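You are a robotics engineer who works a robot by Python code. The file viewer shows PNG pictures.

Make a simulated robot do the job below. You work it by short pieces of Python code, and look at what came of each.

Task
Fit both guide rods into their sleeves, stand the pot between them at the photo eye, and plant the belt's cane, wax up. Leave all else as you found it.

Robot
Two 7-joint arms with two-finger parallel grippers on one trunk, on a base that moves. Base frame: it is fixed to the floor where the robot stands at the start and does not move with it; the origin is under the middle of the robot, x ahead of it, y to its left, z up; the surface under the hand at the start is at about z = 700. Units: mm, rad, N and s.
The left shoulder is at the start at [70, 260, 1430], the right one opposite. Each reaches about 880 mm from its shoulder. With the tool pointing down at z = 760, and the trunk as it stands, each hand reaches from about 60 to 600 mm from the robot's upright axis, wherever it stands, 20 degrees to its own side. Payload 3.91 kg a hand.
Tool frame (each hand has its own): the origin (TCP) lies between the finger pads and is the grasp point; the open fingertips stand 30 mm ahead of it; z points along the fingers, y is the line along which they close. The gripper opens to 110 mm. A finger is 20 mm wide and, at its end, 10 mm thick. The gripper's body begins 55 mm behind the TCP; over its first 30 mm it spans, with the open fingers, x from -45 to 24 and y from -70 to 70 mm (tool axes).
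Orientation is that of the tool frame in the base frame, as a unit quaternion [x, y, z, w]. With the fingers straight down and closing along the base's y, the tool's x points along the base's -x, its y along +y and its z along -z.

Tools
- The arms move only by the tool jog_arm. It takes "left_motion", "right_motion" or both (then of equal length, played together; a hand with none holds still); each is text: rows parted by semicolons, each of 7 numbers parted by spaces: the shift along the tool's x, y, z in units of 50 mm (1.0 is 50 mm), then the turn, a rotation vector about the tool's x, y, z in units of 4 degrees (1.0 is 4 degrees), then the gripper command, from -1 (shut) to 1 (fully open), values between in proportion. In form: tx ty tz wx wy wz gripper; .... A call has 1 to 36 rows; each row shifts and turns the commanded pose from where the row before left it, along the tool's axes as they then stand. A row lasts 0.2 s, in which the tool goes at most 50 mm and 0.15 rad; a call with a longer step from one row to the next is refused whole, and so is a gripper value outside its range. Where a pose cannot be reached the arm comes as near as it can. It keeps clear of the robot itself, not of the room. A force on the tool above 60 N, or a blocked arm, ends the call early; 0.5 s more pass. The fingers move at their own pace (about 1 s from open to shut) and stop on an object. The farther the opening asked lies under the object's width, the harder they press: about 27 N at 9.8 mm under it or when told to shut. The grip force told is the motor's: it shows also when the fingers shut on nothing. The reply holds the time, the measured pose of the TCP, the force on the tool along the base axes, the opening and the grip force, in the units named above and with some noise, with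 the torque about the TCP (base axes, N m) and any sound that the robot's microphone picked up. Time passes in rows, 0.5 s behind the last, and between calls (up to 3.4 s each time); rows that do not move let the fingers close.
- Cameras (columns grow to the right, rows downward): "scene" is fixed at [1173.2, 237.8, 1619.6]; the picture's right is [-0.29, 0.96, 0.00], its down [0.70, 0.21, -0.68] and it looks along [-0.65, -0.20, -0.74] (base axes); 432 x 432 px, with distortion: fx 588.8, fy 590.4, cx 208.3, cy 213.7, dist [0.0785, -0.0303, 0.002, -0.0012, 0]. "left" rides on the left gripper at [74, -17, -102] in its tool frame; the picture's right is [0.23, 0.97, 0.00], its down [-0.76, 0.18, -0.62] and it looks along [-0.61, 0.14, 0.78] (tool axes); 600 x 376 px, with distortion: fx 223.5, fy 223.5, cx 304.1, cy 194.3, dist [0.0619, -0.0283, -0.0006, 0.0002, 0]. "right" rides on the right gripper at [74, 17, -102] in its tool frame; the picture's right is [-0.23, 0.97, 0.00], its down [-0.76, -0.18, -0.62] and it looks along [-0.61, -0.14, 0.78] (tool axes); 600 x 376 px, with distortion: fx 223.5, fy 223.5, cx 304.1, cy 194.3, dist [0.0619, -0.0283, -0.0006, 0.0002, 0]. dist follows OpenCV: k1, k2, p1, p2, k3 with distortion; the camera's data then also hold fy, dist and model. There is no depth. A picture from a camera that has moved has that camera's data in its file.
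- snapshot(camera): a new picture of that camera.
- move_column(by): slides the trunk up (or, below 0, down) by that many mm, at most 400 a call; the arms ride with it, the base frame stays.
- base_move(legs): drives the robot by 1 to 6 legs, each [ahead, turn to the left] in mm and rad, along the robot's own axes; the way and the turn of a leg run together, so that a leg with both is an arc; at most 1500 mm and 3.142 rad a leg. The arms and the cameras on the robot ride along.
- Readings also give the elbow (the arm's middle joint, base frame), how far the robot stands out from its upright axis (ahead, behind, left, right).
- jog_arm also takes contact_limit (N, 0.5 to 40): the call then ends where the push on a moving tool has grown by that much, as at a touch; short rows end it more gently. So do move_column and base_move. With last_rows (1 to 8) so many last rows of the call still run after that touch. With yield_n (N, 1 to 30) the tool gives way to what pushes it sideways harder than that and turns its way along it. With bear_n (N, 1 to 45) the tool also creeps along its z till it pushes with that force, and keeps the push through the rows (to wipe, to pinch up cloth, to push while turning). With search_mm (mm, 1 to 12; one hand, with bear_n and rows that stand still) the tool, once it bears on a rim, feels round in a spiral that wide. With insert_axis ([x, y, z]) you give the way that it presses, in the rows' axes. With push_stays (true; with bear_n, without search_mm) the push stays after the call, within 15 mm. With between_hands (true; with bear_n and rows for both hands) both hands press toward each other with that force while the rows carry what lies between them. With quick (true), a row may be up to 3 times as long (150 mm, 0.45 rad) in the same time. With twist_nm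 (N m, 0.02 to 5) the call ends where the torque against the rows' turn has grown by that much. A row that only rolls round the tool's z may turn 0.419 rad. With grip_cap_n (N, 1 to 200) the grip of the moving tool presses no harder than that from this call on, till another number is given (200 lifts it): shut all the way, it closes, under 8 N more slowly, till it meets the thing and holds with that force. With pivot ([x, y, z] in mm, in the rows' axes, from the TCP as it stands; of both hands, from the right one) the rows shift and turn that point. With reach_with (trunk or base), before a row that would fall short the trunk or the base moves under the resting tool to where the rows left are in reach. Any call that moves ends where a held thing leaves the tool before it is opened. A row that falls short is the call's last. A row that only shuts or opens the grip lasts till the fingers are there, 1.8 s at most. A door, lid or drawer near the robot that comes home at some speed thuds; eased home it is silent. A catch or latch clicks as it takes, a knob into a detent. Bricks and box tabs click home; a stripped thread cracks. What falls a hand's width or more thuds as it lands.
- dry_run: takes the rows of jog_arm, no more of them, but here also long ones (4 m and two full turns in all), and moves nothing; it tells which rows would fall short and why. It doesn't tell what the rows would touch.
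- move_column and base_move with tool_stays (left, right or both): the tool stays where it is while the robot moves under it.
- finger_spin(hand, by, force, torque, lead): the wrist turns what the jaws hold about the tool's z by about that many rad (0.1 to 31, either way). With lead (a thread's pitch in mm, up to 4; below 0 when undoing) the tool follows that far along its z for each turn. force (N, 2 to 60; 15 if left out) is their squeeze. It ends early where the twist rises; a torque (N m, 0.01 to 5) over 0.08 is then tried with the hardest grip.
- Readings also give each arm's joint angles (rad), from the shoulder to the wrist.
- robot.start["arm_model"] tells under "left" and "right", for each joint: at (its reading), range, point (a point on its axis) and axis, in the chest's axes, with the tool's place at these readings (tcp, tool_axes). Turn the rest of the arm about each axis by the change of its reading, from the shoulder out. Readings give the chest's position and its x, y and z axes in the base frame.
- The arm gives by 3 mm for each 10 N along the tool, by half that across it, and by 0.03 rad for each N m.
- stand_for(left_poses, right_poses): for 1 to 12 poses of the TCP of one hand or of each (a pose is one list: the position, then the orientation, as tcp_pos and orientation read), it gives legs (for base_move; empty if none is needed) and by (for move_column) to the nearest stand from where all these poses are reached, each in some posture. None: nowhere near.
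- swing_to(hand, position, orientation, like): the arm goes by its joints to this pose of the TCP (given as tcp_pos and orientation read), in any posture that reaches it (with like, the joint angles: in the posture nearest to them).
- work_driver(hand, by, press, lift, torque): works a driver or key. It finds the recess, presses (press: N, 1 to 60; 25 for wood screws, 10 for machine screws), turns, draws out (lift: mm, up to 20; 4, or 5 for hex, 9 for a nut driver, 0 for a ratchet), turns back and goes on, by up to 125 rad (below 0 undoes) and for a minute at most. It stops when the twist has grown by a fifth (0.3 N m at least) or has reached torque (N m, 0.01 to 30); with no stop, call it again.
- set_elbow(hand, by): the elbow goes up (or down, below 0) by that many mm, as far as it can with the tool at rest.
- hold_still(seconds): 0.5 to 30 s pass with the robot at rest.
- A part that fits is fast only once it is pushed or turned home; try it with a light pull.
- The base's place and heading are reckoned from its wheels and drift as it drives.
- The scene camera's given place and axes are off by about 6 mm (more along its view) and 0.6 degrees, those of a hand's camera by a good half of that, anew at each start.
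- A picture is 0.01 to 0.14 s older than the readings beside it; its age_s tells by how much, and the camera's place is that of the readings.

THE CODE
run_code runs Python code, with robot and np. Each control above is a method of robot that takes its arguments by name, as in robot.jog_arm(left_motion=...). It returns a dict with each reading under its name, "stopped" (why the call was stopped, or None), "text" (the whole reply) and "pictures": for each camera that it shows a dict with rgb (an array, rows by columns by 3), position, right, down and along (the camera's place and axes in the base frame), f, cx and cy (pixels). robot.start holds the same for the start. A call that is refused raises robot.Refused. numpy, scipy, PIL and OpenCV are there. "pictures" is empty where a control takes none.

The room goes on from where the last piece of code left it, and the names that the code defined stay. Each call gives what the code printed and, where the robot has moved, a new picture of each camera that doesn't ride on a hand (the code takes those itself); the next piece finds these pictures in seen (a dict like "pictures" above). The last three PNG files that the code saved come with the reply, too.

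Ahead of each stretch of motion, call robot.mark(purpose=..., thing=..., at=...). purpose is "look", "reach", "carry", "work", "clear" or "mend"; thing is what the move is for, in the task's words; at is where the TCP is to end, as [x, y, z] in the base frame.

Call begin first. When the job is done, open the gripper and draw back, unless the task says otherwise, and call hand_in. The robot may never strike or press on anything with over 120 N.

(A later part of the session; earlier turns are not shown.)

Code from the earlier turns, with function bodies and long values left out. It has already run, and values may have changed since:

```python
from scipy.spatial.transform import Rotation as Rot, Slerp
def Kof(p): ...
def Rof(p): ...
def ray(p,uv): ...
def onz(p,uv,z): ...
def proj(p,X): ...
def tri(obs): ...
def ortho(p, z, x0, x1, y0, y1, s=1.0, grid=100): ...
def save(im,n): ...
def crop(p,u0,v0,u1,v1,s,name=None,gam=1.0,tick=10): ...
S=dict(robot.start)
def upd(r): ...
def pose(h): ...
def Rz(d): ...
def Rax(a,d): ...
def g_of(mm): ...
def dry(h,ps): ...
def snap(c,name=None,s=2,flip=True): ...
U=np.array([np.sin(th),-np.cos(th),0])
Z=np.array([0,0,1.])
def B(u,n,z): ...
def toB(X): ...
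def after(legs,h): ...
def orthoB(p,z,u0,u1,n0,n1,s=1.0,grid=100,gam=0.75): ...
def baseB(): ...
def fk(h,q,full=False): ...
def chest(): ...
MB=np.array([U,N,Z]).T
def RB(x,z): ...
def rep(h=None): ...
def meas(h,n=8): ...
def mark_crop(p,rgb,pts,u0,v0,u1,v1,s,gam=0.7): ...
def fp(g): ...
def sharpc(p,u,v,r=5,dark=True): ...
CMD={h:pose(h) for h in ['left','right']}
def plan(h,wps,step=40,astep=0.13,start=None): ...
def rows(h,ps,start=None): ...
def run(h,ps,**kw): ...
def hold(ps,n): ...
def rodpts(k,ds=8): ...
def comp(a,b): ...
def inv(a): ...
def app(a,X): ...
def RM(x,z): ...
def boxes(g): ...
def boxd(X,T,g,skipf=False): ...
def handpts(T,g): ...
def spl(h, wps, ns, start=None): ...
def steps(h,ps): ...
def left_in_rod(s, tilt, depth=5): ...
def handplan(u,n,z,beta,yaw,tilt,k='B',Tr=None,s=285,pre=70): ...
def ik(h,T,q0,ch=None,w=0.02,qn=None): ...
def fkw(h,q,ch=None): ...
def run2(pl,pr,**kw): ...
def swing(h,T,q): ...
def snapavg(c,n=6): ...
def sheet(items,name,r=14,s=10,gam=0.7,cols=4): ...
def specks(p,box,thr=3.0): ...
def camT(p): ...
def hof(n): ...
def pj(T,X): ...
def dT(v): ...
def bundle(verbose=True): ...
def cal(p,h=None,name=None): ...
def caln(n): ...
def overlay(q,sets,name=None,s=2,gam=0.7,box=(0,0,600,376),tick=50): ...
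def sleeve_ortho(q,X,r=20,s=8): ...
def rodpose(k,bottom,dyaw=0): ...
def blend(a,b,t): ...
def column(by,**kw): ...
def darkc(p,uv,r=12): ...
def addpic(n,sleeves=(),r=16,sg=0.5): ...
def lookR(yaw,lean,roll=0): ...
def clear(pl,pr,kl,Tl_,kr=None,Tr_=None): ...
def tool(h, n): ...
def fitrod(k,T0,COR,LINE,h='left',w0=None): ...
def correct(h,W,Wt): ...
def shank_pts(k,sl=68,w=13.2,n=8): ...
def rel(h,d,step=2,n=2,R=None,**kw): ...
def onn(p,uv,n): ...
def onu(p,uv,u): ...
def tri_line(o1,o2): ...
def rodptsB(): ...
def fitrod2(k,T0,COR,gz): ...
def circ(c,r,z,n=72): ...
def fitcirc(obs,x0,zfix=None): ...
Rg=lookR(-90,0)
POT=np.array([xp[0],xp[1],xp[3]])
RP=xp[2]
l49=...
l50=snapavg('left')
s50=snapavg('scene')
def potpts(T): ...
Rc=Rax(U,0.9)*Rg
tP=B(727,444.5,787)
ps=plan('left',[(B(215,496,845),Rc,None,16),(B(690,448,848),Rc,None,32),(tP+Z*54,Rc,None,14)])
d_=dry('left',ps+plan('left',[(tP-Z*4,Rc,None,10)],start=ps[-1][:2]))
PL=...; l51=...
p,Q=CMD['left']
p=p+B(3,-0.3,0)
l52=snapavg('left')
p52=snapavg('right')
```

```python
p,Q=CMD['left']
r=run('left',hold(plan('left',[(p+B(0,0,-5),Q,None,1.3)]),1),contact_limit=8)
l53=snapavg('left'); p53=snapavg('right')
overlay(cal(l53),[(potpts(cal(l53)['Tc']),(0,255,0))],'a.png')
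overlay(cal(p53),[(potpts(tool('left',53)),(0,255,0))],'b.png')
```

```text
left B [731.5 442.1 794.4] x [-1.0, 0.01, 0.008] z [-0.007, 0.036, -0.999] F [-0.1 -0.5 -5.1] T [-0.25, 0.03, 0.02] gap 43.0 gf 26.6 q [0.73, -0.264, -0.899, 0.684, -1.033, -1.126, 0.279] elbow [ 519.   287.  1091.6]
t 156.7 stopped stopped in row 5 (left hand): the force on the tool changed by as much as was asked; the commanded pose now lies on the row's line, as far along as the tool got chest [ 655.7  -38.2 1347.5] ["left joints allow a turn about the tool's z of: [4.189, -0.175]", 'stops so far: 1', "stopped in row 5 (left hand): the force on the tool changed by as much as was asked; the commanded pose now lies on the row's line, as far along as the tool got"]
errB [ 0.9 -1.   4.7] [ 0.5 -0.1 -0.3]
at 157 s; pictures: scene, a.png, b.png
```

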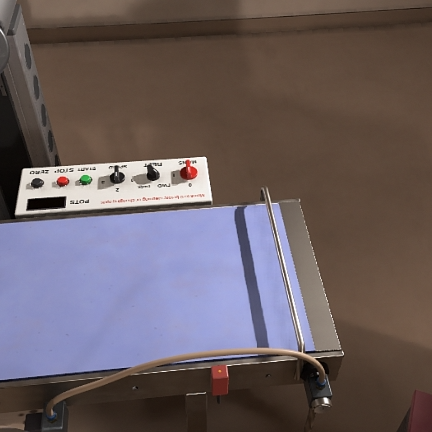

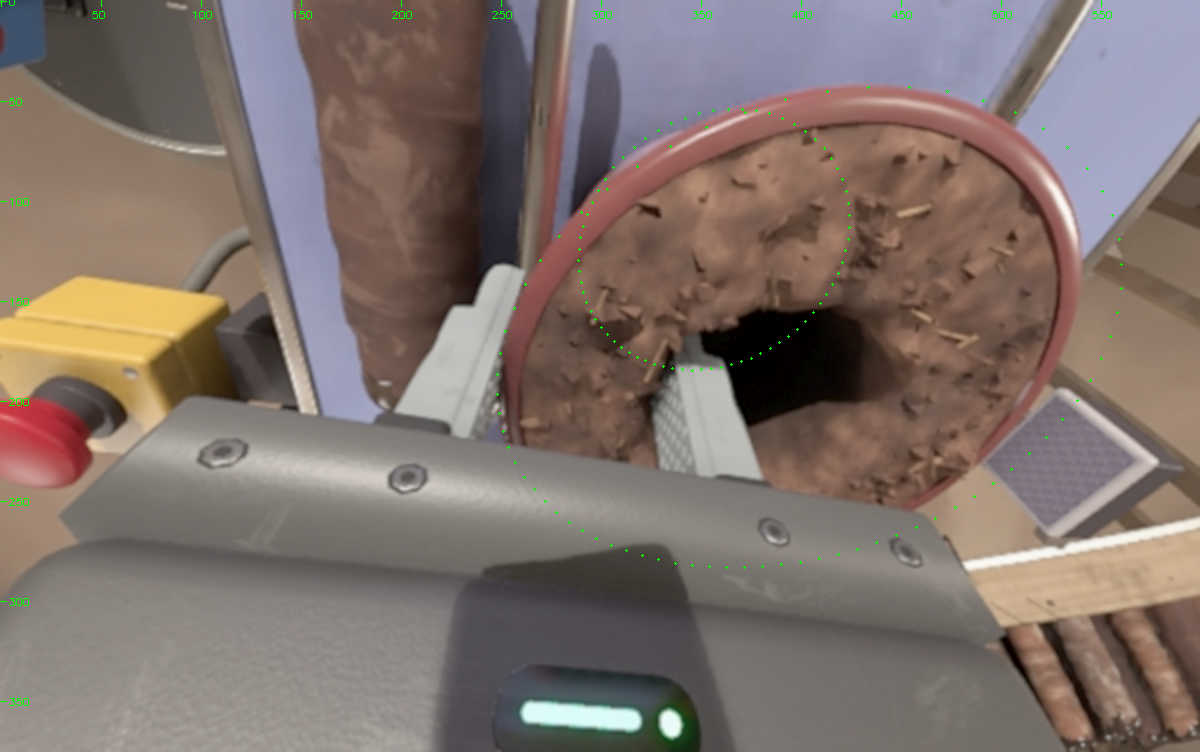

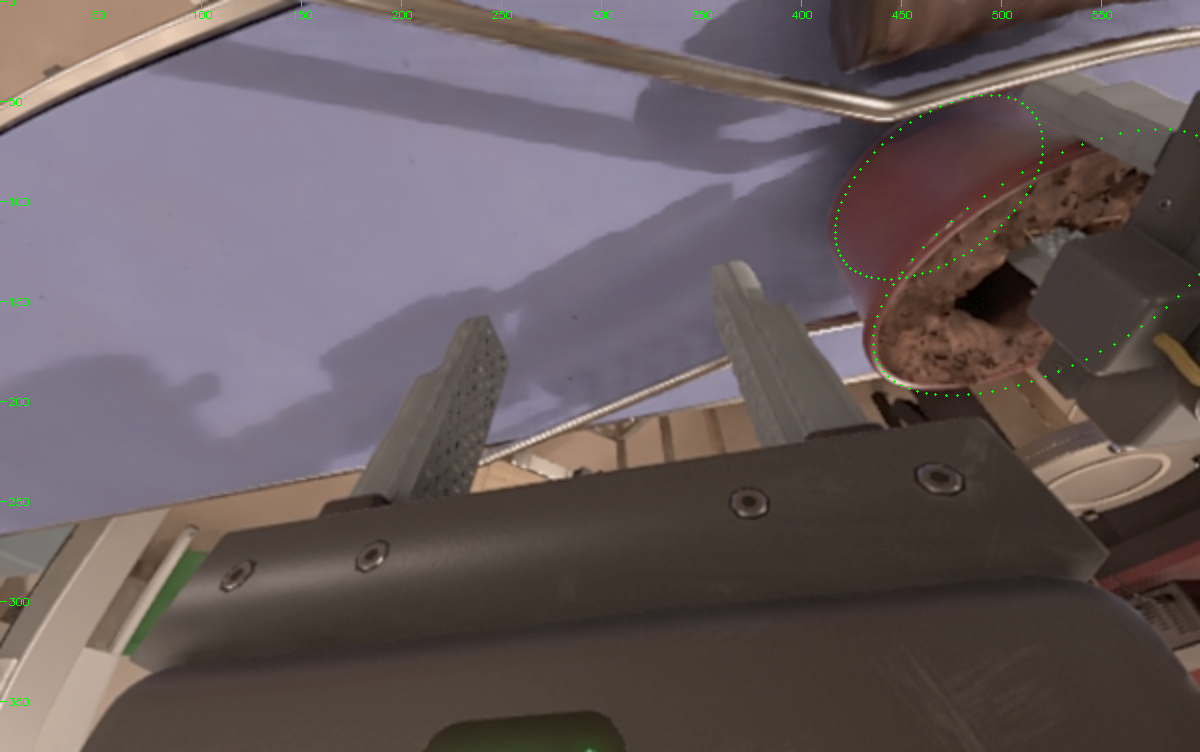

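```python
p,Q=CMD['left']; p1_=p+B(0,0.5,-3)
r=run('left',[(p+B(0,0,-1.5),Q,-1),(p1_,Q,-1),(p1_,Q,-1),(p1_,Q,g_of(46)),(p1_,Q,g_of(64))])
l54=snapavg('left'); p54=snapavg('right')
crop(l54,0,0,600,376,2,'a.png',.7,50); crop(p54,0,0,600,376,2,'b.png',.7,50)
```

```text
left B [730.1 442.3 791.2] x [-1.0, 0.007, 0.011] z [-0.011, 0.034, -0.999] F [-0.5 -0.4 -0.3] T [0.0, 0.03, -0.02] gap 64.0 gf 0.0 q [0.731, -0.267, -0.906, 0.665, -1.016, -1.115, 0.264] elbow [ 519.4  287.6 1092.8]
t 159.0 stopped None chest [ 655.8  -37.9 1347.1] ["left joints allow a turn about the tool's z of: [4.189, -0.175]", 'stops so far: 1']
errB [-1.4 -0.3 -0.2] [-0.1  0.2  0.2]
at 159 s; pictures: scene, a.png, b.png
```

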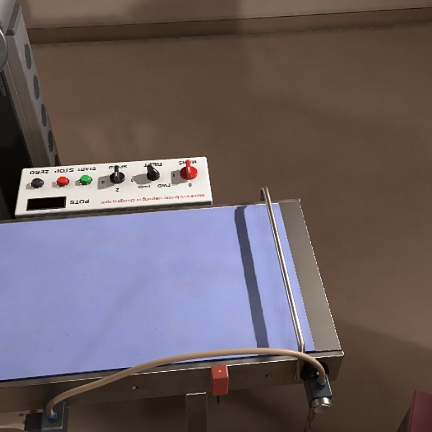

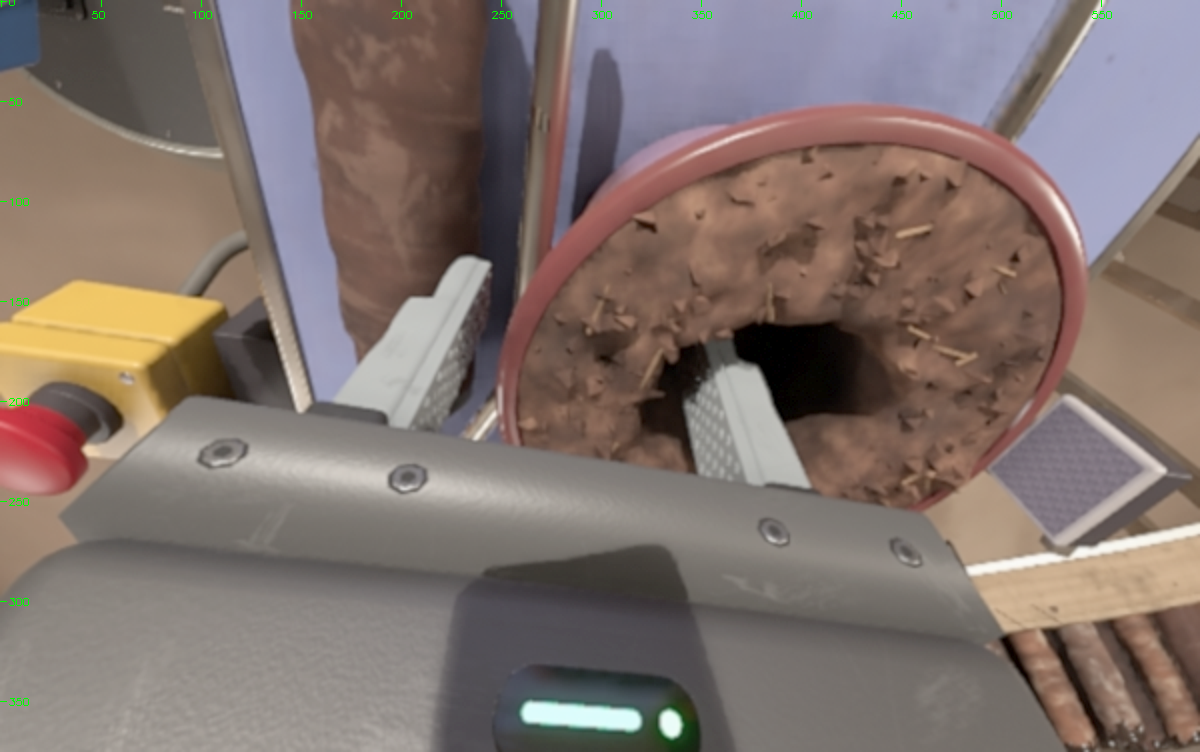

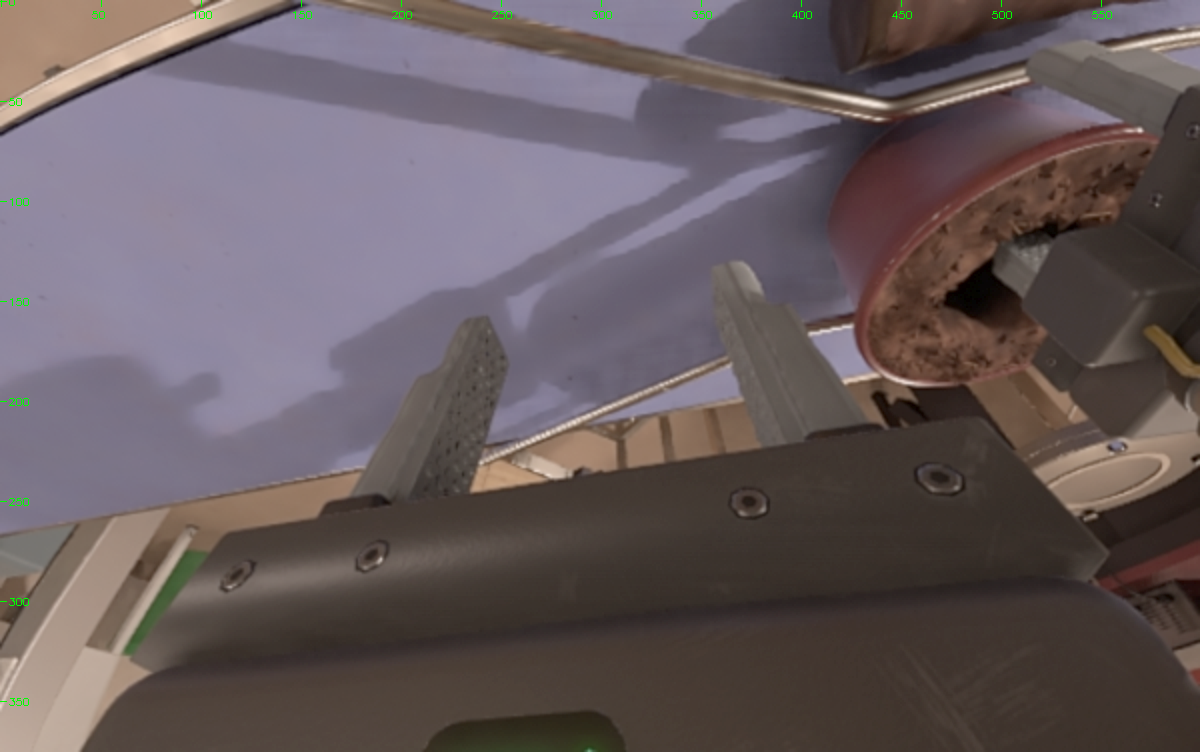

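```python
p,Q=CMD['left']; TlO=(B(520,440,900),lookR(-90,14))
ps=plan('left',[(p+B(0,-1,28),Q,None,14),(p+B(-2,-2,62),Q,None,20),(p+B(-40,-2,88),Q,None,25),(*TlO,1,35)])
d_=dry('left',ps)
if 'every row' in d_['text']:
    robot.mark(purpose='clear',thing='pot',at=TlO[0].tolist())
    r=run('left',ps)
    l55=snapavg('left'); p55=snapavg('right')
    crop(l55,0,0,600,376,2,'a.png',.7,50)
    save(np.vstack([orthoB(cal(p_),723,600,880,320,450,4,20) for p_ in (l51,l54,l55)][0::2]),'b.png')
    for nm,prs in (('l51',[((186,40),(253,45)),((192,110),(249.5,118)),((197,140),(246,148))]),('l54',[((158,80),(240,85)),((165,130),(240,135))])):
        q=cal(globals()[nm])
        for a,b in prs:
            o,d1=ray(q,a);_,d2=ray(q,b); o=toB(o); d1=toB(d1);d2=toB(d2)
            a1=np.arctan2(d1[1],-d1[2]);a2=np.arctan2(d2[1],-d2[2]); m=(a1+a2)/2; D=(o[2]-723)/np.cos(m)
            print(nm,'u',round(toB(onz(q,a,723))[0]),'n',round(o[1]+D*np.sin(m),1),'dia',round(2*D*np.sin(abs(a1-a2)/2),1))
```

```text
every row is in reach
left B [519.8 439.4 901.1] x [-0.97, 0.002, -0.243] z [0.243, -0.002, -0.97] F [ 0.6  0.5 -0.1] T [-0.03, 0.0, -0.02] gap 110.0 gf 0.0 q [1.293, 0.487, -1.829, 1.698, -0.979, -0.192, 1.14] elbow [ 246.1  367.3 1244.7]
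t 163.5 stopped None chest [ 656.9  -38.5 1346.7] ["left joints allow a turn about the tool's z of: [4.363, -1.92]", 'stops so far: 1']
errB [-0.2 -0.6  1.1] [-0.1 -0.1 -0.2]
l51 u 693 n 376.6 dia 49.0
l51 u 748 n 377.3 dia 50.5
l51 u 778 n 377.7 dia 47.1
l54 u 714 n 376.0 dia 48.7
l54 u 749 n 376.5 dia 51.0
at 163 s; pictures: scene, a.png, b.png
```

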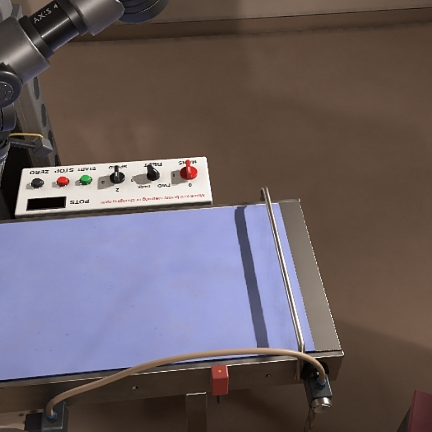

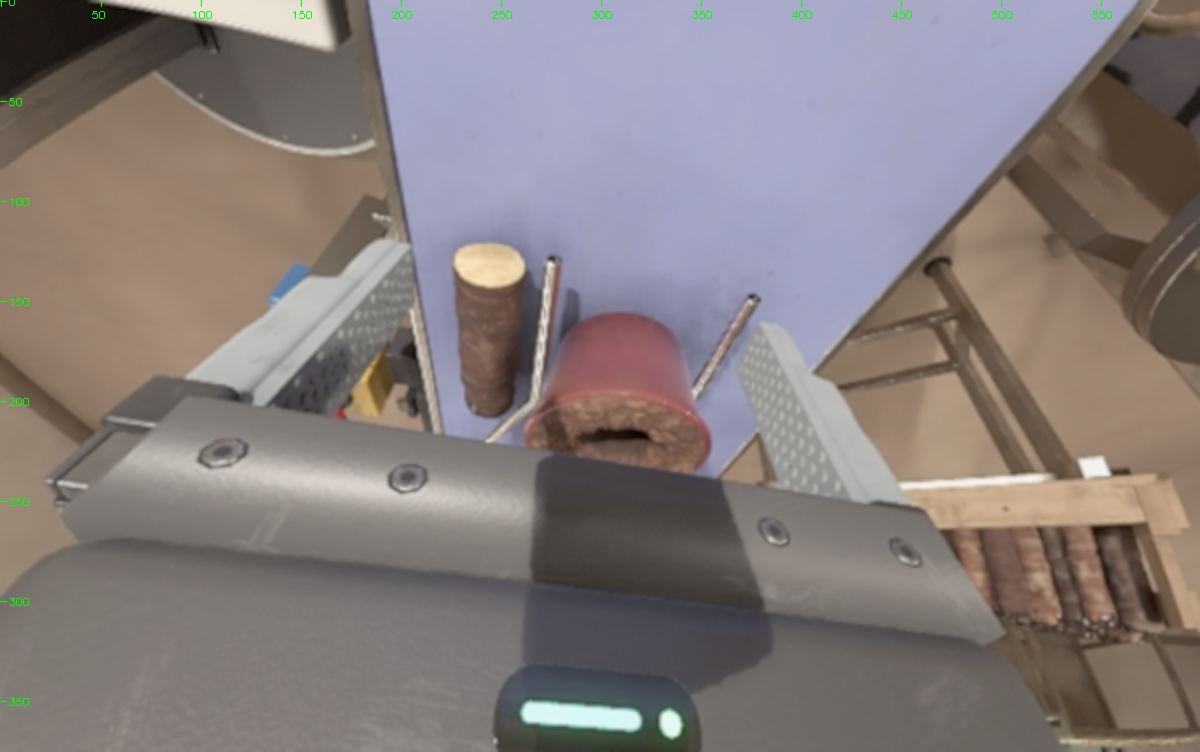

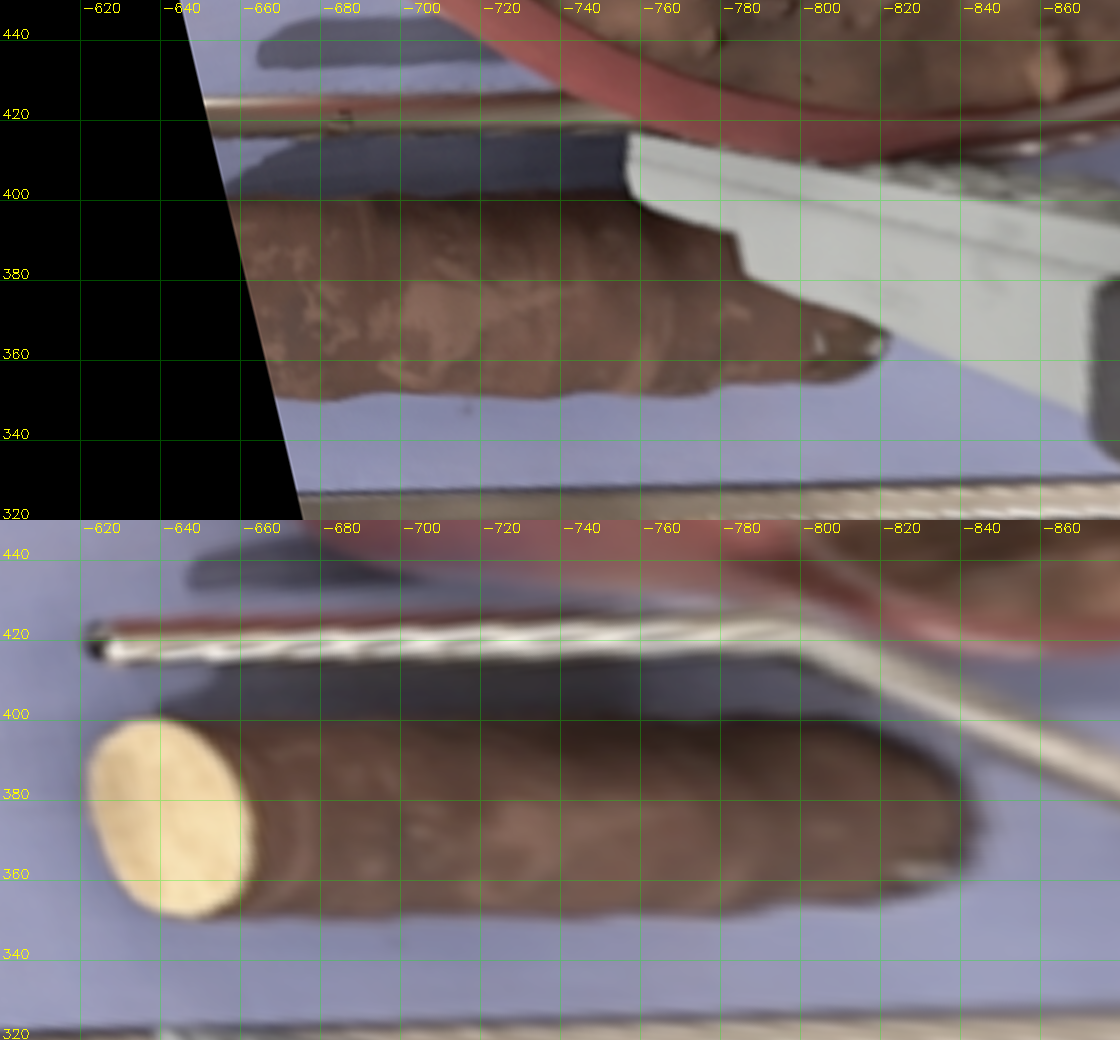

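```python
q54=cal(l54); rim54=[(248,195),(544,135),(430,51),(300,98),(510,78),(525,195),(270,130),(360,63)]
x54,e=fitcirc([(q54,rim54)],[*B(731,494,0)[:2],74],802); POT=np.array([*x54[:2],802]); print(toB(POT),x54[2],e)
x55,e=fitcirc([(cal(l55),[(261.5,214),(355.5,220),(272,203),(345,235)]),(cal(p55),[(426,160),(460,193),(480,98),(560,62),(445,125)])],[*POT[:2],74],802); print(toB(np.r_[x55[:2],802]),x55[2],e)
def boxes2(w):
    w=w/2+.8
    return {'tip':[((-10,w,4),(10,w+10,30)),((-10,-w-10,4),(10,-w,30))],'fing':[((-10,w,-45),(10,w+15,4)),((-10,-w-15,-45),(10,-w,4))],'car':[((-14,w-3,-55),(14,w+18,-42)),((-14,-w-18,-55),(14,-w+3,-42))],'body':[((-24,-71,-85),(24,71,-55)),((-28,-66,-135),(28,66,-85))],'box':[((-45,-20,-100),(-24,20,-55))],'cam':[((25,-10,-150),(100,45,-90))]}
bp=toB(POT)
obs={'pot':np.vstack([circ(POT,58+14*t+(2.5 if t>.92 else 0),700+104*t,180) for t in np.linspace(0,1,30)]),
 'rodA':np.vstack([np.linspace(B(618,421,730),B(780,424,731),80),np.linspace(B(780,424,731),B(1078,293,732),160)]),
 'eye':np.array([B(u,n,z) for u in (665,680,700) for n in (245,265,290) for z in (730,750,772)]),
 'estop':np.array([B(u,n,z) for u in (815,850,890) for n in (185,225,265) for z in (730,)]+[B(850+22*np.cos(a),222+22*np.sin(a),768) for a in np.arange(0,6.3,.5)])}
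def clr(T,w):
    out={}
    for on,X in obs.items():
        Y=app(inv(T),X); best=(1e9,'')
        for bn,bs in boxes2(w).items():
            for lo,hi in bs:
                d=np.linalg.norm(np.maximum(np.maximum(np.array(lo)-Y,Y-np.array(hi)),0),axis=1).min()-(6 if on=='rodA' else 0)
                if on=='rodA' and bn in('tip','fing','box'): out['A'+bn]=min(out.get('A'+bn,99),round(float(d),1))
                best=min(best,(round(float(d),1),bn))
        out[on]=best
    out['belt']=round(float(min(app(T,np.array(np.meshgrid(*zip(lo,hi))).reshape(3,-1).T)[:,2].min() for bs in boxes2(w).values() for lo,hi in bs)-700),1); return out
def canegrip(u,phi,lean,d,n=376.5):
    f=np.radians(phi); R=Rz(1.0)*Rax(U,lean)*RB([-np.cos(f),0,np.sin(f)],[-np.sin(f),0,-np.cos(f)])
    return (B(u,n,724.5)-R.apply([0,0,30-d]),R)
for cfg in [(762,40,8,10),(766,40,8,10),(758,42,9,10),(762,40,8,8),(762,42,10,8)]: print(cfg,clr(canegrip(*cfg),53))
Tg=canegrip(762,40,8,9)
for seed in ([0.2,0,0,1.2,0,-1.3,1.5],[0.5,0.3,0.8,1.2,0.5,-1.3,1.5],[0.5,0.3,1.5,1.4,0.5,-0.8,0.5],[0.5,0.3,-1.0,1.4,-0.5,-1.8,2.5],[1.2,.7,-1.75,1.9,-1.2,-.6,-2.0]):
    q_,e,el=ik('right',Tg,seed); print(q_.round(2).tolist(),round(e,3),el)
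```

```text
[729.  491.4 802. ] 71.9952187010584 [-0.6  0.4 -0.2  0.5 -1.1  0.3  0.3  0.5]
[734.  492.4 802. ] 74.96328676426127 [-1.2  2.8  0.6 -4.2  1.3  0.5 -1.7 -0.1  2. ]
(762, 40, 8, 10) {'pot': (8.1, 'body'), 'Atip': 4.3, 'Afing': 1.8, 'Abox': 18.3, 'rodA': (1.8, 'fing'), 'eye': (70.4, 'tip'), 'estop': (47.4, 'body'), 'belt': 5.4}
(766, 40, 8, 10) {'pot': (11.1, 'body'), 'Atip': 3.6, 'Afing': 0.7, 'Abox': 18.0, 'rodA': (0.7, 'fing'), 'eye': (73.2, 'tip'), 'estop': (47.8, 'body'), 'belt': 5.4}
(758, 42, 9, 10) {'pot': (7.8, 'body'), 'Atip': 4.2, 'Afing': 2.1, 'Abox': 15.9, 'rodA': (2.1, 'fing'), 'eye': (67.7, 'tip'), 'estop': (44.6, 'body'), 'belt': 4.7}
(762, 40, 8, 8) {'pot': (9.6, 'body'), 'Atip': 4.3, 'Afing': 2.7, 'Abox': 19.7, 'rodA': (2.7, 'fing'), 'eye': (70.9, 'tip'), 'estop': (48.5, 'body'), 'belt': 6.9}
(762, 42, 10, 8) {'pot': (13.5, 'body'), 'Atip': 4.2, 'Afing': 3.4, 'Abox': 17.3, 'rodA': (3.4, 'fing'), 'eye': (71.1, 'tip'), 'estop': (45.7, 'body'), 'belt': 5.6}
[0.16, -0.16, 0.54, 1.16, -1.39, -1.13, 2.32] 0.001 [873.  116.4 979.6]
[0.95, -0.4, 2.06, 1.19, 1.3, -0.78, -1.21] 0.003 [ 796.7  313.6 1125.6]
[0.95, -0.4, 2.06, 1.19, 1.29, -0.78, -1.21] 0.001 [ 796.7  314.1 1126.3]
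[0.2, 0.29, -0.39, 1.26, -1.09, -0.46, 2.87] 0.001 [1014.9  128.3  993.1]
[0.74, 0.57, -1.72, 1.4, -0.32, -0.01, -2.7] 0.001 [1096.3  251.9 1096. ]
at 163 s; pictures: none, as the robot has not moved
```

```python
POT=B(731,492,802)
Tg=canegrip(762,41,9,9)
upv=Tg[1].apply([np.sin(np.radians(22)),0,-np.cos(np.radians(22))]); print(toB(upv).round(2).tolist())
Tpg=(Tg[0]+upv*75,Tg[1])
qg,e,el=ik('right',Tg,[0.15,0.1,0.05,1.25,-1.25,-0.8,2.65]); print(qg.round(2).tolist(),e,el)
for seed in (qg,[0.2,0.25,-0.3,1.4,-1.3,-0.6,2.9],[0.74,0.57,-1.72,1.4,-0.32,-0.01,-2.7],[0.3,0.4,-.8,1.5,-1,-0.3,-2.9]):
    qp,e,el=ik('right',Tpg,seed); print(qp.round(2).tolist(),e,el)
qp,e,el=ik('right',Tpg,qg)
q0=np.array(S['right_joint angles'])
for t in np.linspace(0,1,9):
    T=fkw('right',q0+(qp-q0)*t); c_=clr(T,70); print(toB(T[0]),c_['pot'],c_['rodA'],c_['estop'],c_['belt'])
for s_ in (60,45,30,20,10,0): print(s_,clr((Tg[0]+upv*s_,Tg[1]),53))
```

```text
[0.33, -0.14, 0.93]
[0.13, 0.08, 0.05, 1.2, -1.27, -0.72, 2.6] 6.861966163475567e-05 [950.9 109.4 976.9]
[0.11, 0.22, -0.03, 1.53, -1.47, -0.62, 3.0] 0.02144899658826999 [998.6  99.6 982.3]
[0.11, 0.22, -0.03, 1.53, -1.47, -0.62, 3.0] 0.021449727241590142 [998.7  99.6 982.3]
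[0.81, 0.74, -1.7, 1.69, -0.37, -0.1, -2.65] 0.00015348780492291145 [1150.1  243.6 1136.1]
[0.29, 0.58, -0.73, 1.63, -0.97, -0.29, -2.99] 9.407248676537873e-05 [1109.6  145.  1040. ]
[929.  395.9 899.9] (120.4, 'tip') (131.8, 'tip') (181.3, 'tip') 168.5
[874.8 408.3 897.5] (83.4, 'tip') (127.3, 'tip') (189.7, 'tip') 160.7
[828.8 416.3 897.3] (74.3, 'tip') (119.5, 'tip') (182.3, 'tip') 155.9
[794.  421.4 897.2] (65.3, 'tip') (115.5, 'tip') (181.8, 'tip') 152.6
[772.  423.6 894. ] (51.3, 'tip') (109.5, 'tip') (179.2, 'tip') 146.6
[763.  421.9 884.8] (41.4, 'tip') (100.4, 'tip') (171.9, 'tip') 136.0
[766.2 413.6 867.7] (37.4, 'tip') (89.9, 'tip') (156.0, 'tip') 120.1
[779.6 395.5 842.1] (23.5, 'tip') (81.1, 'tip') (120.5, 'body') 98.6
[800.4 363.8 809.4] (16.8, 'tip') (51.9, 'tip') (71.3, 'body') 72.7
60 {'pot': (24.0, 'tip'), 'Atip': 38.6, 'Afing': 56.3, 'Abox': 72.9, 'rodA': (38.6, 'tip'), 'eye': (80.2, 'tip'), 'estop': (64.6, 'body'), 'belt': 61.5}
45 {'pot': (23.2, 'tip'), 'Atip': 25.7, 'Afing': 42.5, 'Abox': 59.2, 'rodA': (25.7, 'tip'), 'eye': (77.8, 'tip'), 'estop': (58.4, 'body'), 'belt': 47.5}
30 {'pot': (21.3, 'tip'), 'Atip': 13.1, 'Afing': 28.8, 'Abox': 45.4, 'rodA': (13.1, 'tip'), 'eye': (74.4, 'tip'), 'estop': (55.8, 'body'), 'belt': 33.5}
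20 {'pot': (20.3, 'tip'), 'Atip': 6.2, 'Afing': 19.6, 'Abox': 36.2, 'rodA': (6.2, 'tip'), 'eye': (73.0, 'tip'), 'estop': (55.1, 'body'), 'belt': 24.2}
10 {'pot': (18.7, 'body'), 'Atip': 4.3, 'Afing': 10.7, 'Abox': 27.0, 'rodA': (4.3, 'tip'), 'eye': (71.2, 'tip'), 'estop': (50.8, 'body'), 'belt': 14.8}
0 {'pot': (10.8, 'body'), 'Atip': 4.3, 'Afing': 2.6, 'Abox': 17.8, 'rodA': (2.6, 'fing'), 'eye': (70.7, 'tip'), 'estop': (46.5, 'body'), 'belt': 5.5}
at 163 s; pictures: none, as the robot has not moved
```

```python
FL=Rot.from_euler('z',180,degrees=True)
def camclr(T):
    c=app(T,[83,19,-113]); return {k:round(float(np.linalg.norm(X-c,axis=1).min()-24-(6 if k=='rodA' else 0)),1) for k,X in obs.items()},toB(c)
for cfg in [(762,41,9,9),(763,38,10,9),(764,36,11,9)]:
    T=canegrip(*cfg); T=(T[0],T[1]*FL); print(cfg,clr(T,53),camclr(T))
PHI=38; T0_=canegrip(763,PHI,10,9); upv=T0_[1].apply([np.sin(np.radians(20)),0,-np.cos(np.radians(20))]); Tg=(T0_[0],T0_[1]*FL); Tpg=(Tg[0]+upv*55,Tg[1])
CW=(B(640,374.5,725),RM(Z,MB@[1,0.017,0]))   # cane: origin at the cut end, z toward the wax
TC=comp(inv(Tg),CW)
def plantpose(hdeg,z):
    return comp((np.array([POT[0],POT[1],z]),Rz(hdeg)*Rax(U,0)*RM(-U,Z)),inv(TC))
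pa=plan('right',[(Tpg[0]+B(35,-5,45),blend(CMD['right'][1],Tg[1],.85),g_of(56),20),(*Tpg,g_of(54),20)],astep=.13)
pb=plan('right',[(*Tg,g_of(54),20)],start=Tpg)
print(len(pa),[ (clr(a[:2],60)['pot'][0],clr(a[:2],60)['estop'][0]) for a in pa[::2]]); dry('right',pa+pb)
q_=S['right_joint angles']
for a in pa+pb: q_,e,el=ik('right',a,q_)
print(q_.round(2).tolist(),e,el); qg=q_
for hdeg in (20,45,70,100):
    Tp=plantpose(hdeg,815); pc=plan('right',[(Tg[0]+B(10,-15,110),Tg[1],-1,45),(*Tp,-1,45),(*plantpose(hdeg,710),-1,45)],astep=.145,start=Tg)
    q_=qg; 
    for a in pc:
        q_,e,el=ik('right',a,q_)
    print(hdeg,len(pc),toB(Tp[0]),toB(Tp[1].apply(Z)).round(2).tolist(),q_.round(2).tolist(),round(e,3),el)
    print(robot.dry_run(right_motion=rows('right',[(Tpg[0]+B(35,-5,45),blend(CMD['right'][1],Tg[1],.85),0),(*Tpg,0),(*Tg,0),(Tg[0]+B(10,-15,110),Tg[1],0),(*Tp,0),(*plantpose(hdeg,710),0)]))['text'])
```

```text
(762, 41, 9, 9) {'pot': (10.8, 'body'), 'Atip': 4.3, 'Afing': 2.6, 'Abox': 69.0, 'rodA': (2.6, 'fing'), 'eye': (70.7, 'tip'), 'estop': (46.5, 'body'), 'belt': 5.5} ({'pot': 135.3, 'rodA': 7.9, 'eye': 198.2, 'estop': 74.5}, array([913. , 353.1, 767.6]))
(763, 38, 10, 9) {'pot': (11.2, 'body'), 'Atip': 4.2, 'Afing': 4.0, 'Abox': 71.6, 'rodA': (4.0, 'fing'), 'eye': (71.8, 'tip'), 'estop': (46.4, 'body'), 'belt': 5.0} ({'pot': 134.2, 'rodA': 15.6, 'eye': 196.0, 'estop': 75.3}, array([911.4, 350.9, 774.9]))
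(764, 36, 11, 9) {'pot': (12.4, 'body'), 'Atip': 4.2, 'Afing': 5.1, 'Abox': 73.4, 'rodA': (4.2, 'tip'), 'eye': (72.9, 'tip'), 'estop': (46.0, 'body'), 'belt': 4.5} ({'pot': 134.0, 'rodA': 20.6, 'eye': 194.7, 'estop': 75.6}, array([910.4, 349. , 779.4]))
15 [(117.0, 173.9), (105.6, 155.8), (98.3, 139.1), (94.0, 124.1), (77.2, 111.0), (56.3, 99.6), (33.6, 84.2), (22.2, 62.1)]
every row is in reach
[0.83, 0.55, -1.91, 1.44, -0.19, -0.07, 0.52] 4.687838942723548e-05 [1093.3  270.6 1111.6]
20 18 [717.2 483.8 950.9] [0.68, 0.39, -0.62] [1.11, -0.4, -2.22, 0.73, -1.47, -0.58, 0.85] 0.17 [ 749.   325.5 1178.9]
right hand would fall short: row 5, 6 (row 5: joint 2, 5 at its end (1 is at the shoulder); short by 23.0 mm and 0.209 rad; the last pose is in reach with the trunk moved by 50.0 mm; with reach_with the robot looks for a place from which the rows are in reach)
45 18 [721.9 478.7 950.9] [0.45, 0.65, -0.62] [1.16, -0.4, -2.45, 1.05, -1.45, -0.69, 0.9] 0.0 [ 753.5  333.1 1188.2]
right hand would fall short: row 5, 6 (row 5: joint 2, 5 at its end (1 is at the shoulder); short by 9.0 mm and 0.087 rad; another posture of the arm reaches the last pose; with reach_with the robot looks for a place from which the rows are in reach)
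70 20 [728.4 476.1 950.9] [0.14, 0.78, -0.62] [1.27, -0.29, -2.57, 1.44, -1.21, -0.98, 0.73] 0.0 [ 795.4  364.1 1215.2]
every row is in reach
100 22 [736.7 477.  950.9] [-0.27, 0.74, -0.62] [1.25, 0.19, -2.57, 1.67, 0.38, -1.07, -1.17] 0.0 [ 975.   376.2 1202.9]
every row is in reach
at 163 s; pictures: scene
```

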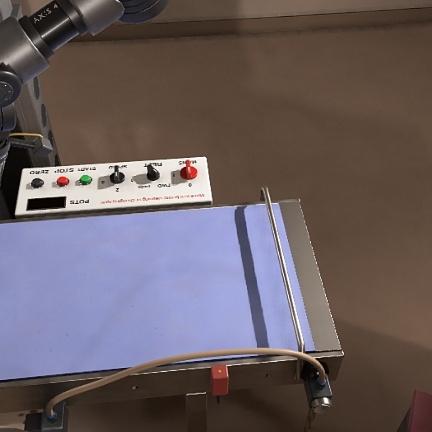

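```python
robot.mark(purpose='reach',thing="belt's cane",at=Tg[0].tolist())
r=run('right',hold(pa,1))
p56=snapavg('right'); l56=snapavg('left')
def canepts(W,r=24.5,L=165,n=24): return app(W,np.vstack([circ([0,0],r,z,n) for z in (0,L)]+[np.outer(np.linspace(0,L,12),Z)]))
def tips(T,w): return app(T,[(x,s*y,30) for x in (-10,10) for s in (-1,1) for y in (w/2+.8,w/2+10.8)])
overlay(cal(p56),[(canepts(CW),(0,255,0)),(tips(Tg,54),(255,0,0)),(obs['rodA'][::5],(255,255,0)),(circ(POT,74,802),(0,255,0))],'a.png',4,.7,(130,0,450,250),20)
overlay(cal(l56),[(canepts(CW),(0,255,0)),(tips(Tg,54),(255,0,0))],'b.png',5,.7,(170,100,400,260),20)
```

```text
right B [790.7 363.4 792.8] x [0.785, 0.122, -0.607] z [-0.619, 0.12, -0.776] F [-1.   0.2  0.3] T [0.02, -0.01, 0.01] gap 52.8 gf 0.0 q [0.888, 0.674, -1.874, 1.66, -0.257, -0.155, 0.543] elbow [1129.2  264.2 1142.4]
t 166.9 stopped None chest [ 654.8  -38.9 1348. ] ["right joints allow a turn about the tool's z of: [2.793, -3.84]", 'stops so far: 1']
errB [-2.4 -1.7  0.5] [-0.2  0.1  0.3]
at 167 s; pictures: scene, a.png, b.png
```

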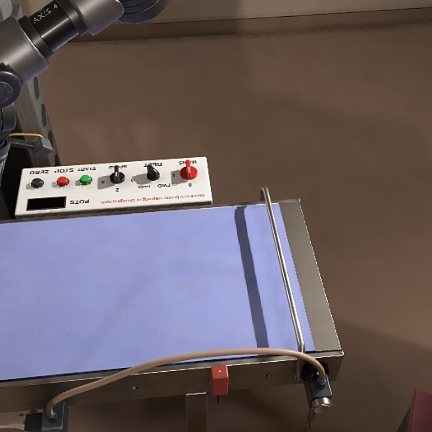

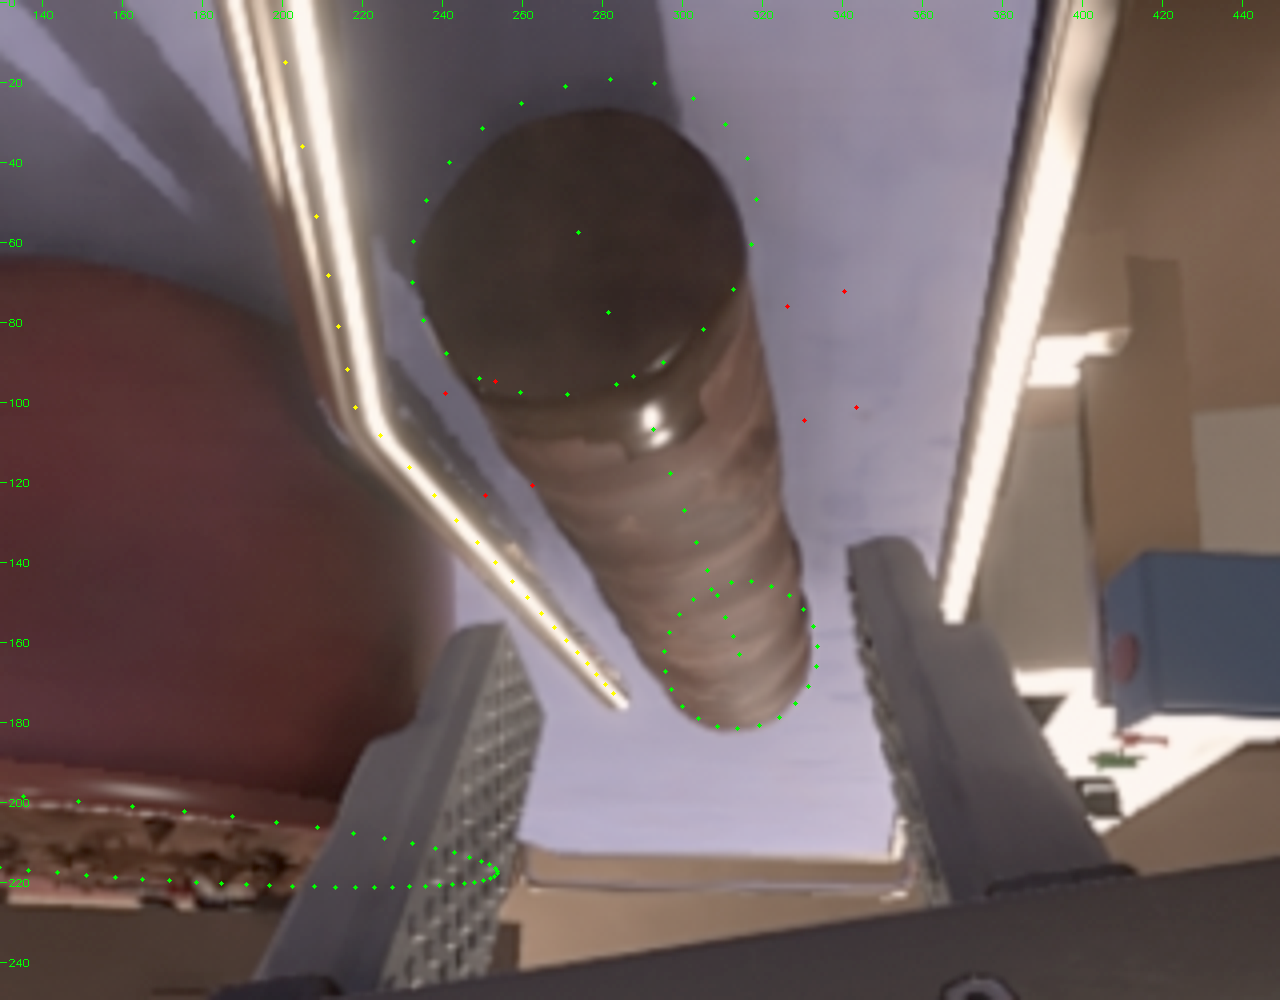

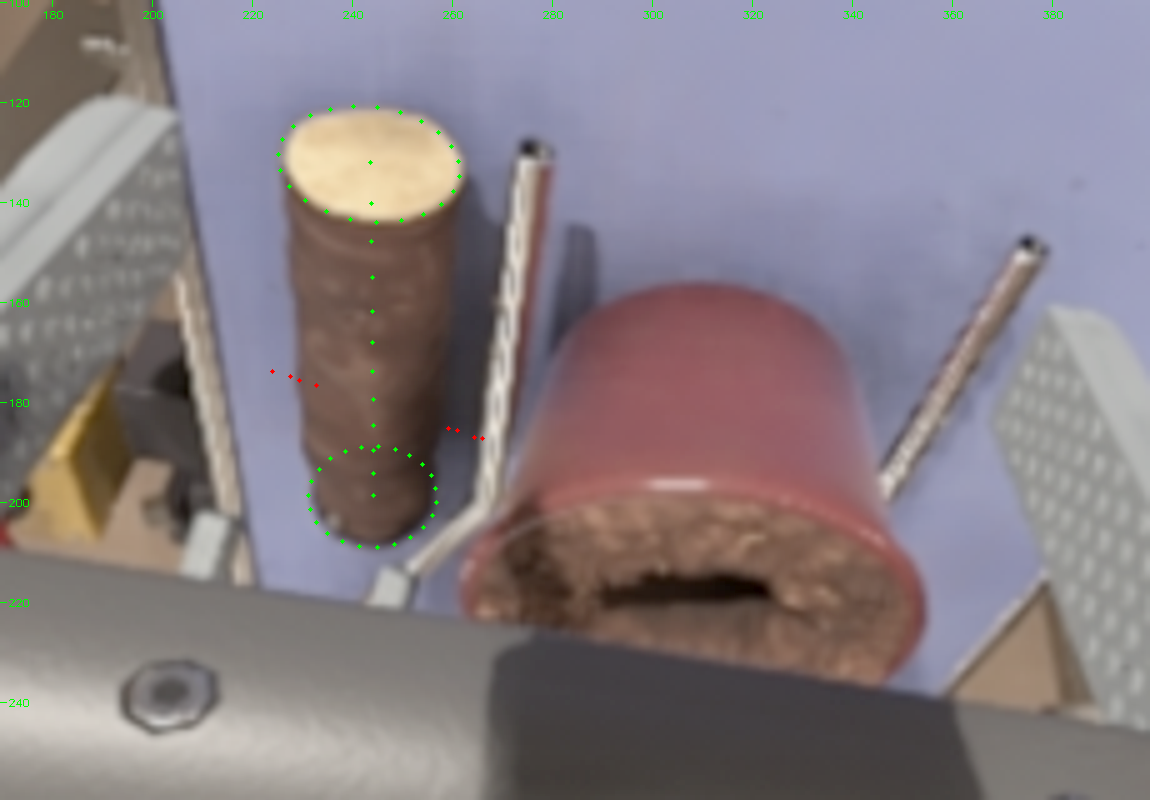

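```python
off=B(2,1.6,0)
ps=plan('right',[(Tg[0]+upv*30+off,Tg[1],g_of(56.5),5),(Tg[0]+off,Tg[1],g_of(56.5),4)])
r=run('right',ps,contact_limit=4)
p57=snapavg('right'); l57=snapavg('left')
overlay(cal(p57),[(canepts(CW),(0,255,0))],'a.png',4,.7,(130,0,450,250),20)
overlay(cal(l57),[(canepts(CW),(0,255,0)),(tips(Tg,56),(255,0,0))],'b.png',5,.7,(170,100,400,260),20)
```

```text
right B [776.7 375.8 738.3] x [0.785, 0.12, -0.607] z [-0.619, 0.124, -0.776] F [ 0.1 -0.7  0.1] T [-0.03, 0.01, 0.01] gap 56.8 gf 0.0 q [0.824, 0.557, -1.89, 1.424, -0.197, -0.052, 0.508] elbow [1089.2  269.8 1105.8]
t 169.9 stopped None chest [ 654.8  -39.  1347.6] ["right joints allow a turn about the tool's z of: [3.84, -3.84]", 'stops so far: 1']
errB [-1.2  0.3 -2.5] [-0.1  0.1  0.1]
at 170 s; pictures: scene, a.png, b.png
```

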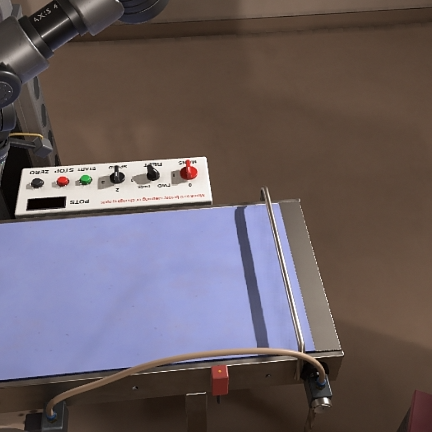

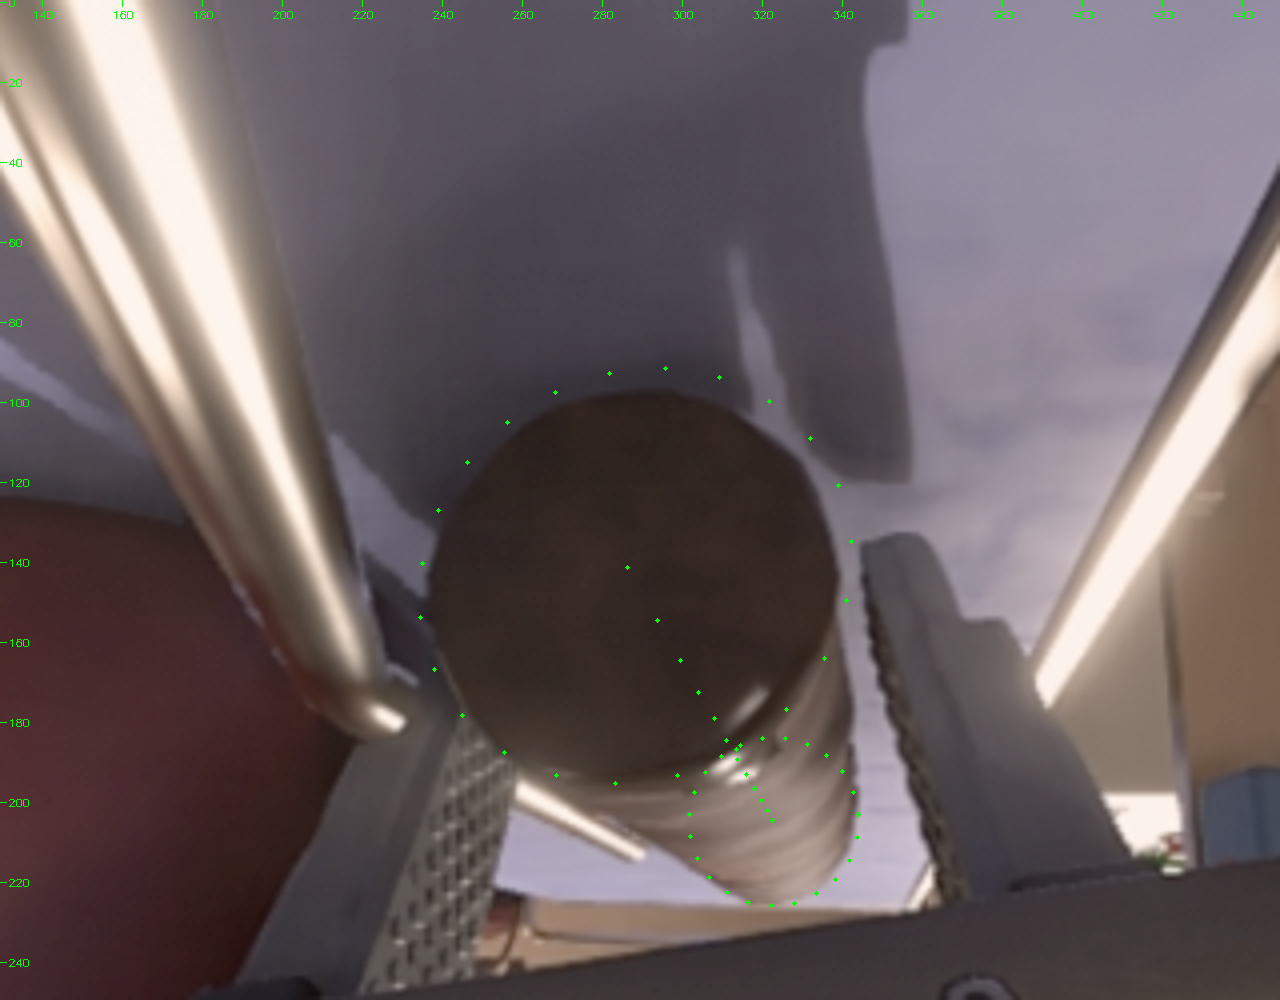

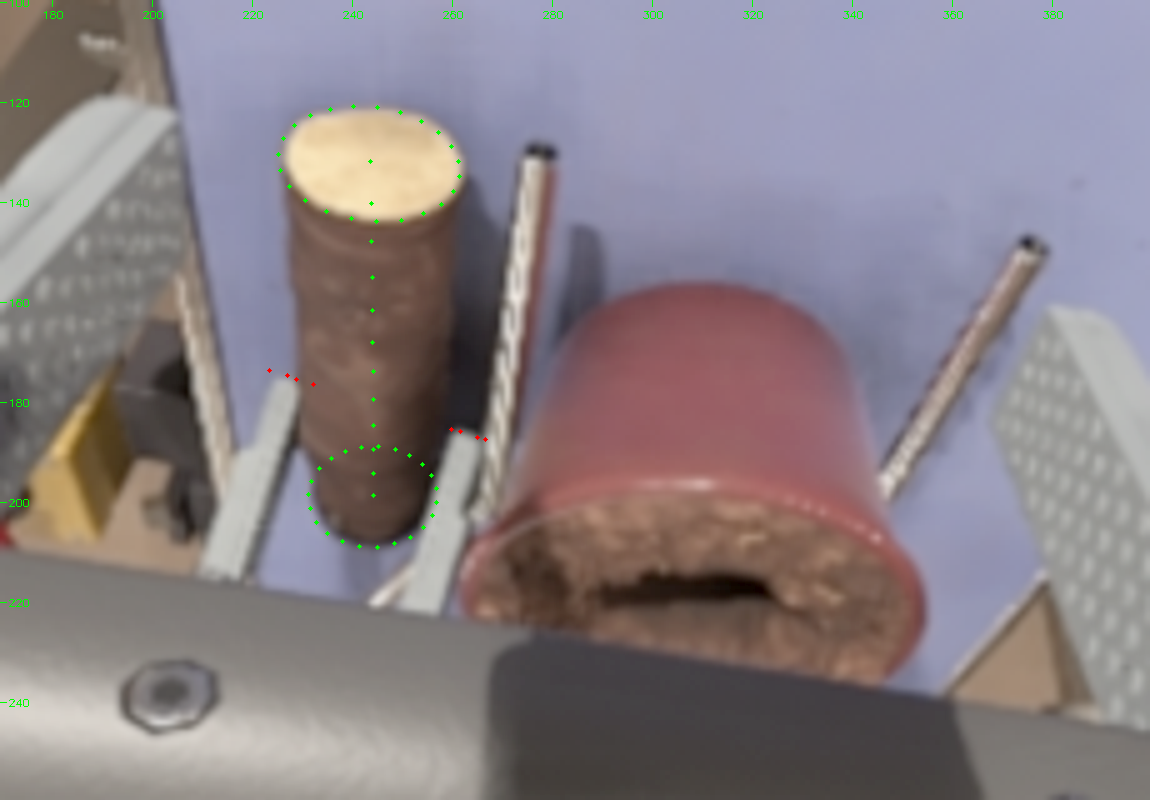

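```python
r=run('right',[(*CMD['right'],-1)])
p58=snapavg('right'); l58=snapavg('left')
TC=comp(inv(tool('right',58)),CW); print(TC[0],TC[1].apply(Z).round(3).tolist())
if 42<S['right_finger_gap']<53:
    p,Q=CMD['right']
    robot.mark(purpose='carry',thing="belt's cane",at=plantpose(90,712)[0].tolist())
    ps=plan('right',[(p+B(2,-5,20),Q,None,7),(p+B(8,-14,62),Q,None,14)])
    r=run('right',ps)
    p59=snapavg('right'); l59=snapavg('left')
    W=comp(tool('right',59),TC)
    overlay(cal(p59),[(canepts(W),(0,255,0))],'a.png',3,.7,(130,0,450,250),20)
    overlay(cal(l59),[(canepts(W),(0,255,0))],'b.png',5,.7,(170,100,400,260),20)
```

```text
right B [778.4 375.7 739.1] x [0.786, 0.118, -0.606] z [-0.618, 0.123, -0.777] F [-0.4 -0.8  0. ] T [-0.01, 0.01, 0.03] gap 49.8 gf 26.8 q [0.822, 0.559, -1.89, 1.426, -0.197, -0.052, 0.506] elbow [1093.8  266.  1113.7]
t 170.9 stopped None chest [ 654.7  -38.9 1347.6] ["right joints allow a turn about the tool's z of: [3.84, -3.84]", 'stops so far: 1']
errB [ 0.4  0.2 -1.7] [-0.2 -0.  -0. ]
[-100.4    1.3   96.6] [0.788, 0.0, -0.616]
right B [784.8 360.  801.8] x [0.787, 0.121, -0.605] z [-0.616, 0.123, -0.778] F [ 0.2  0.7 -3.4] T [0.02, -0.14, 0.01] gap 49.8 gf 26.8 q [0.909, 0.677, -1.89, 1.702, -0.257, -0.185, 0.567] elbow [1130.   271.6 1147.2]
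t 172.8 stopped None chest [ 655.   -38.9 1347.9] ["right joints allow a turn about the tool's z of: [2.618, -3.84]", 'stops so far: 1']
errB [-1.2 -1.4 -1. ] [-0.1 -0.1  0.1]
at 173 s; pictures: scene, a.png, b.png
```

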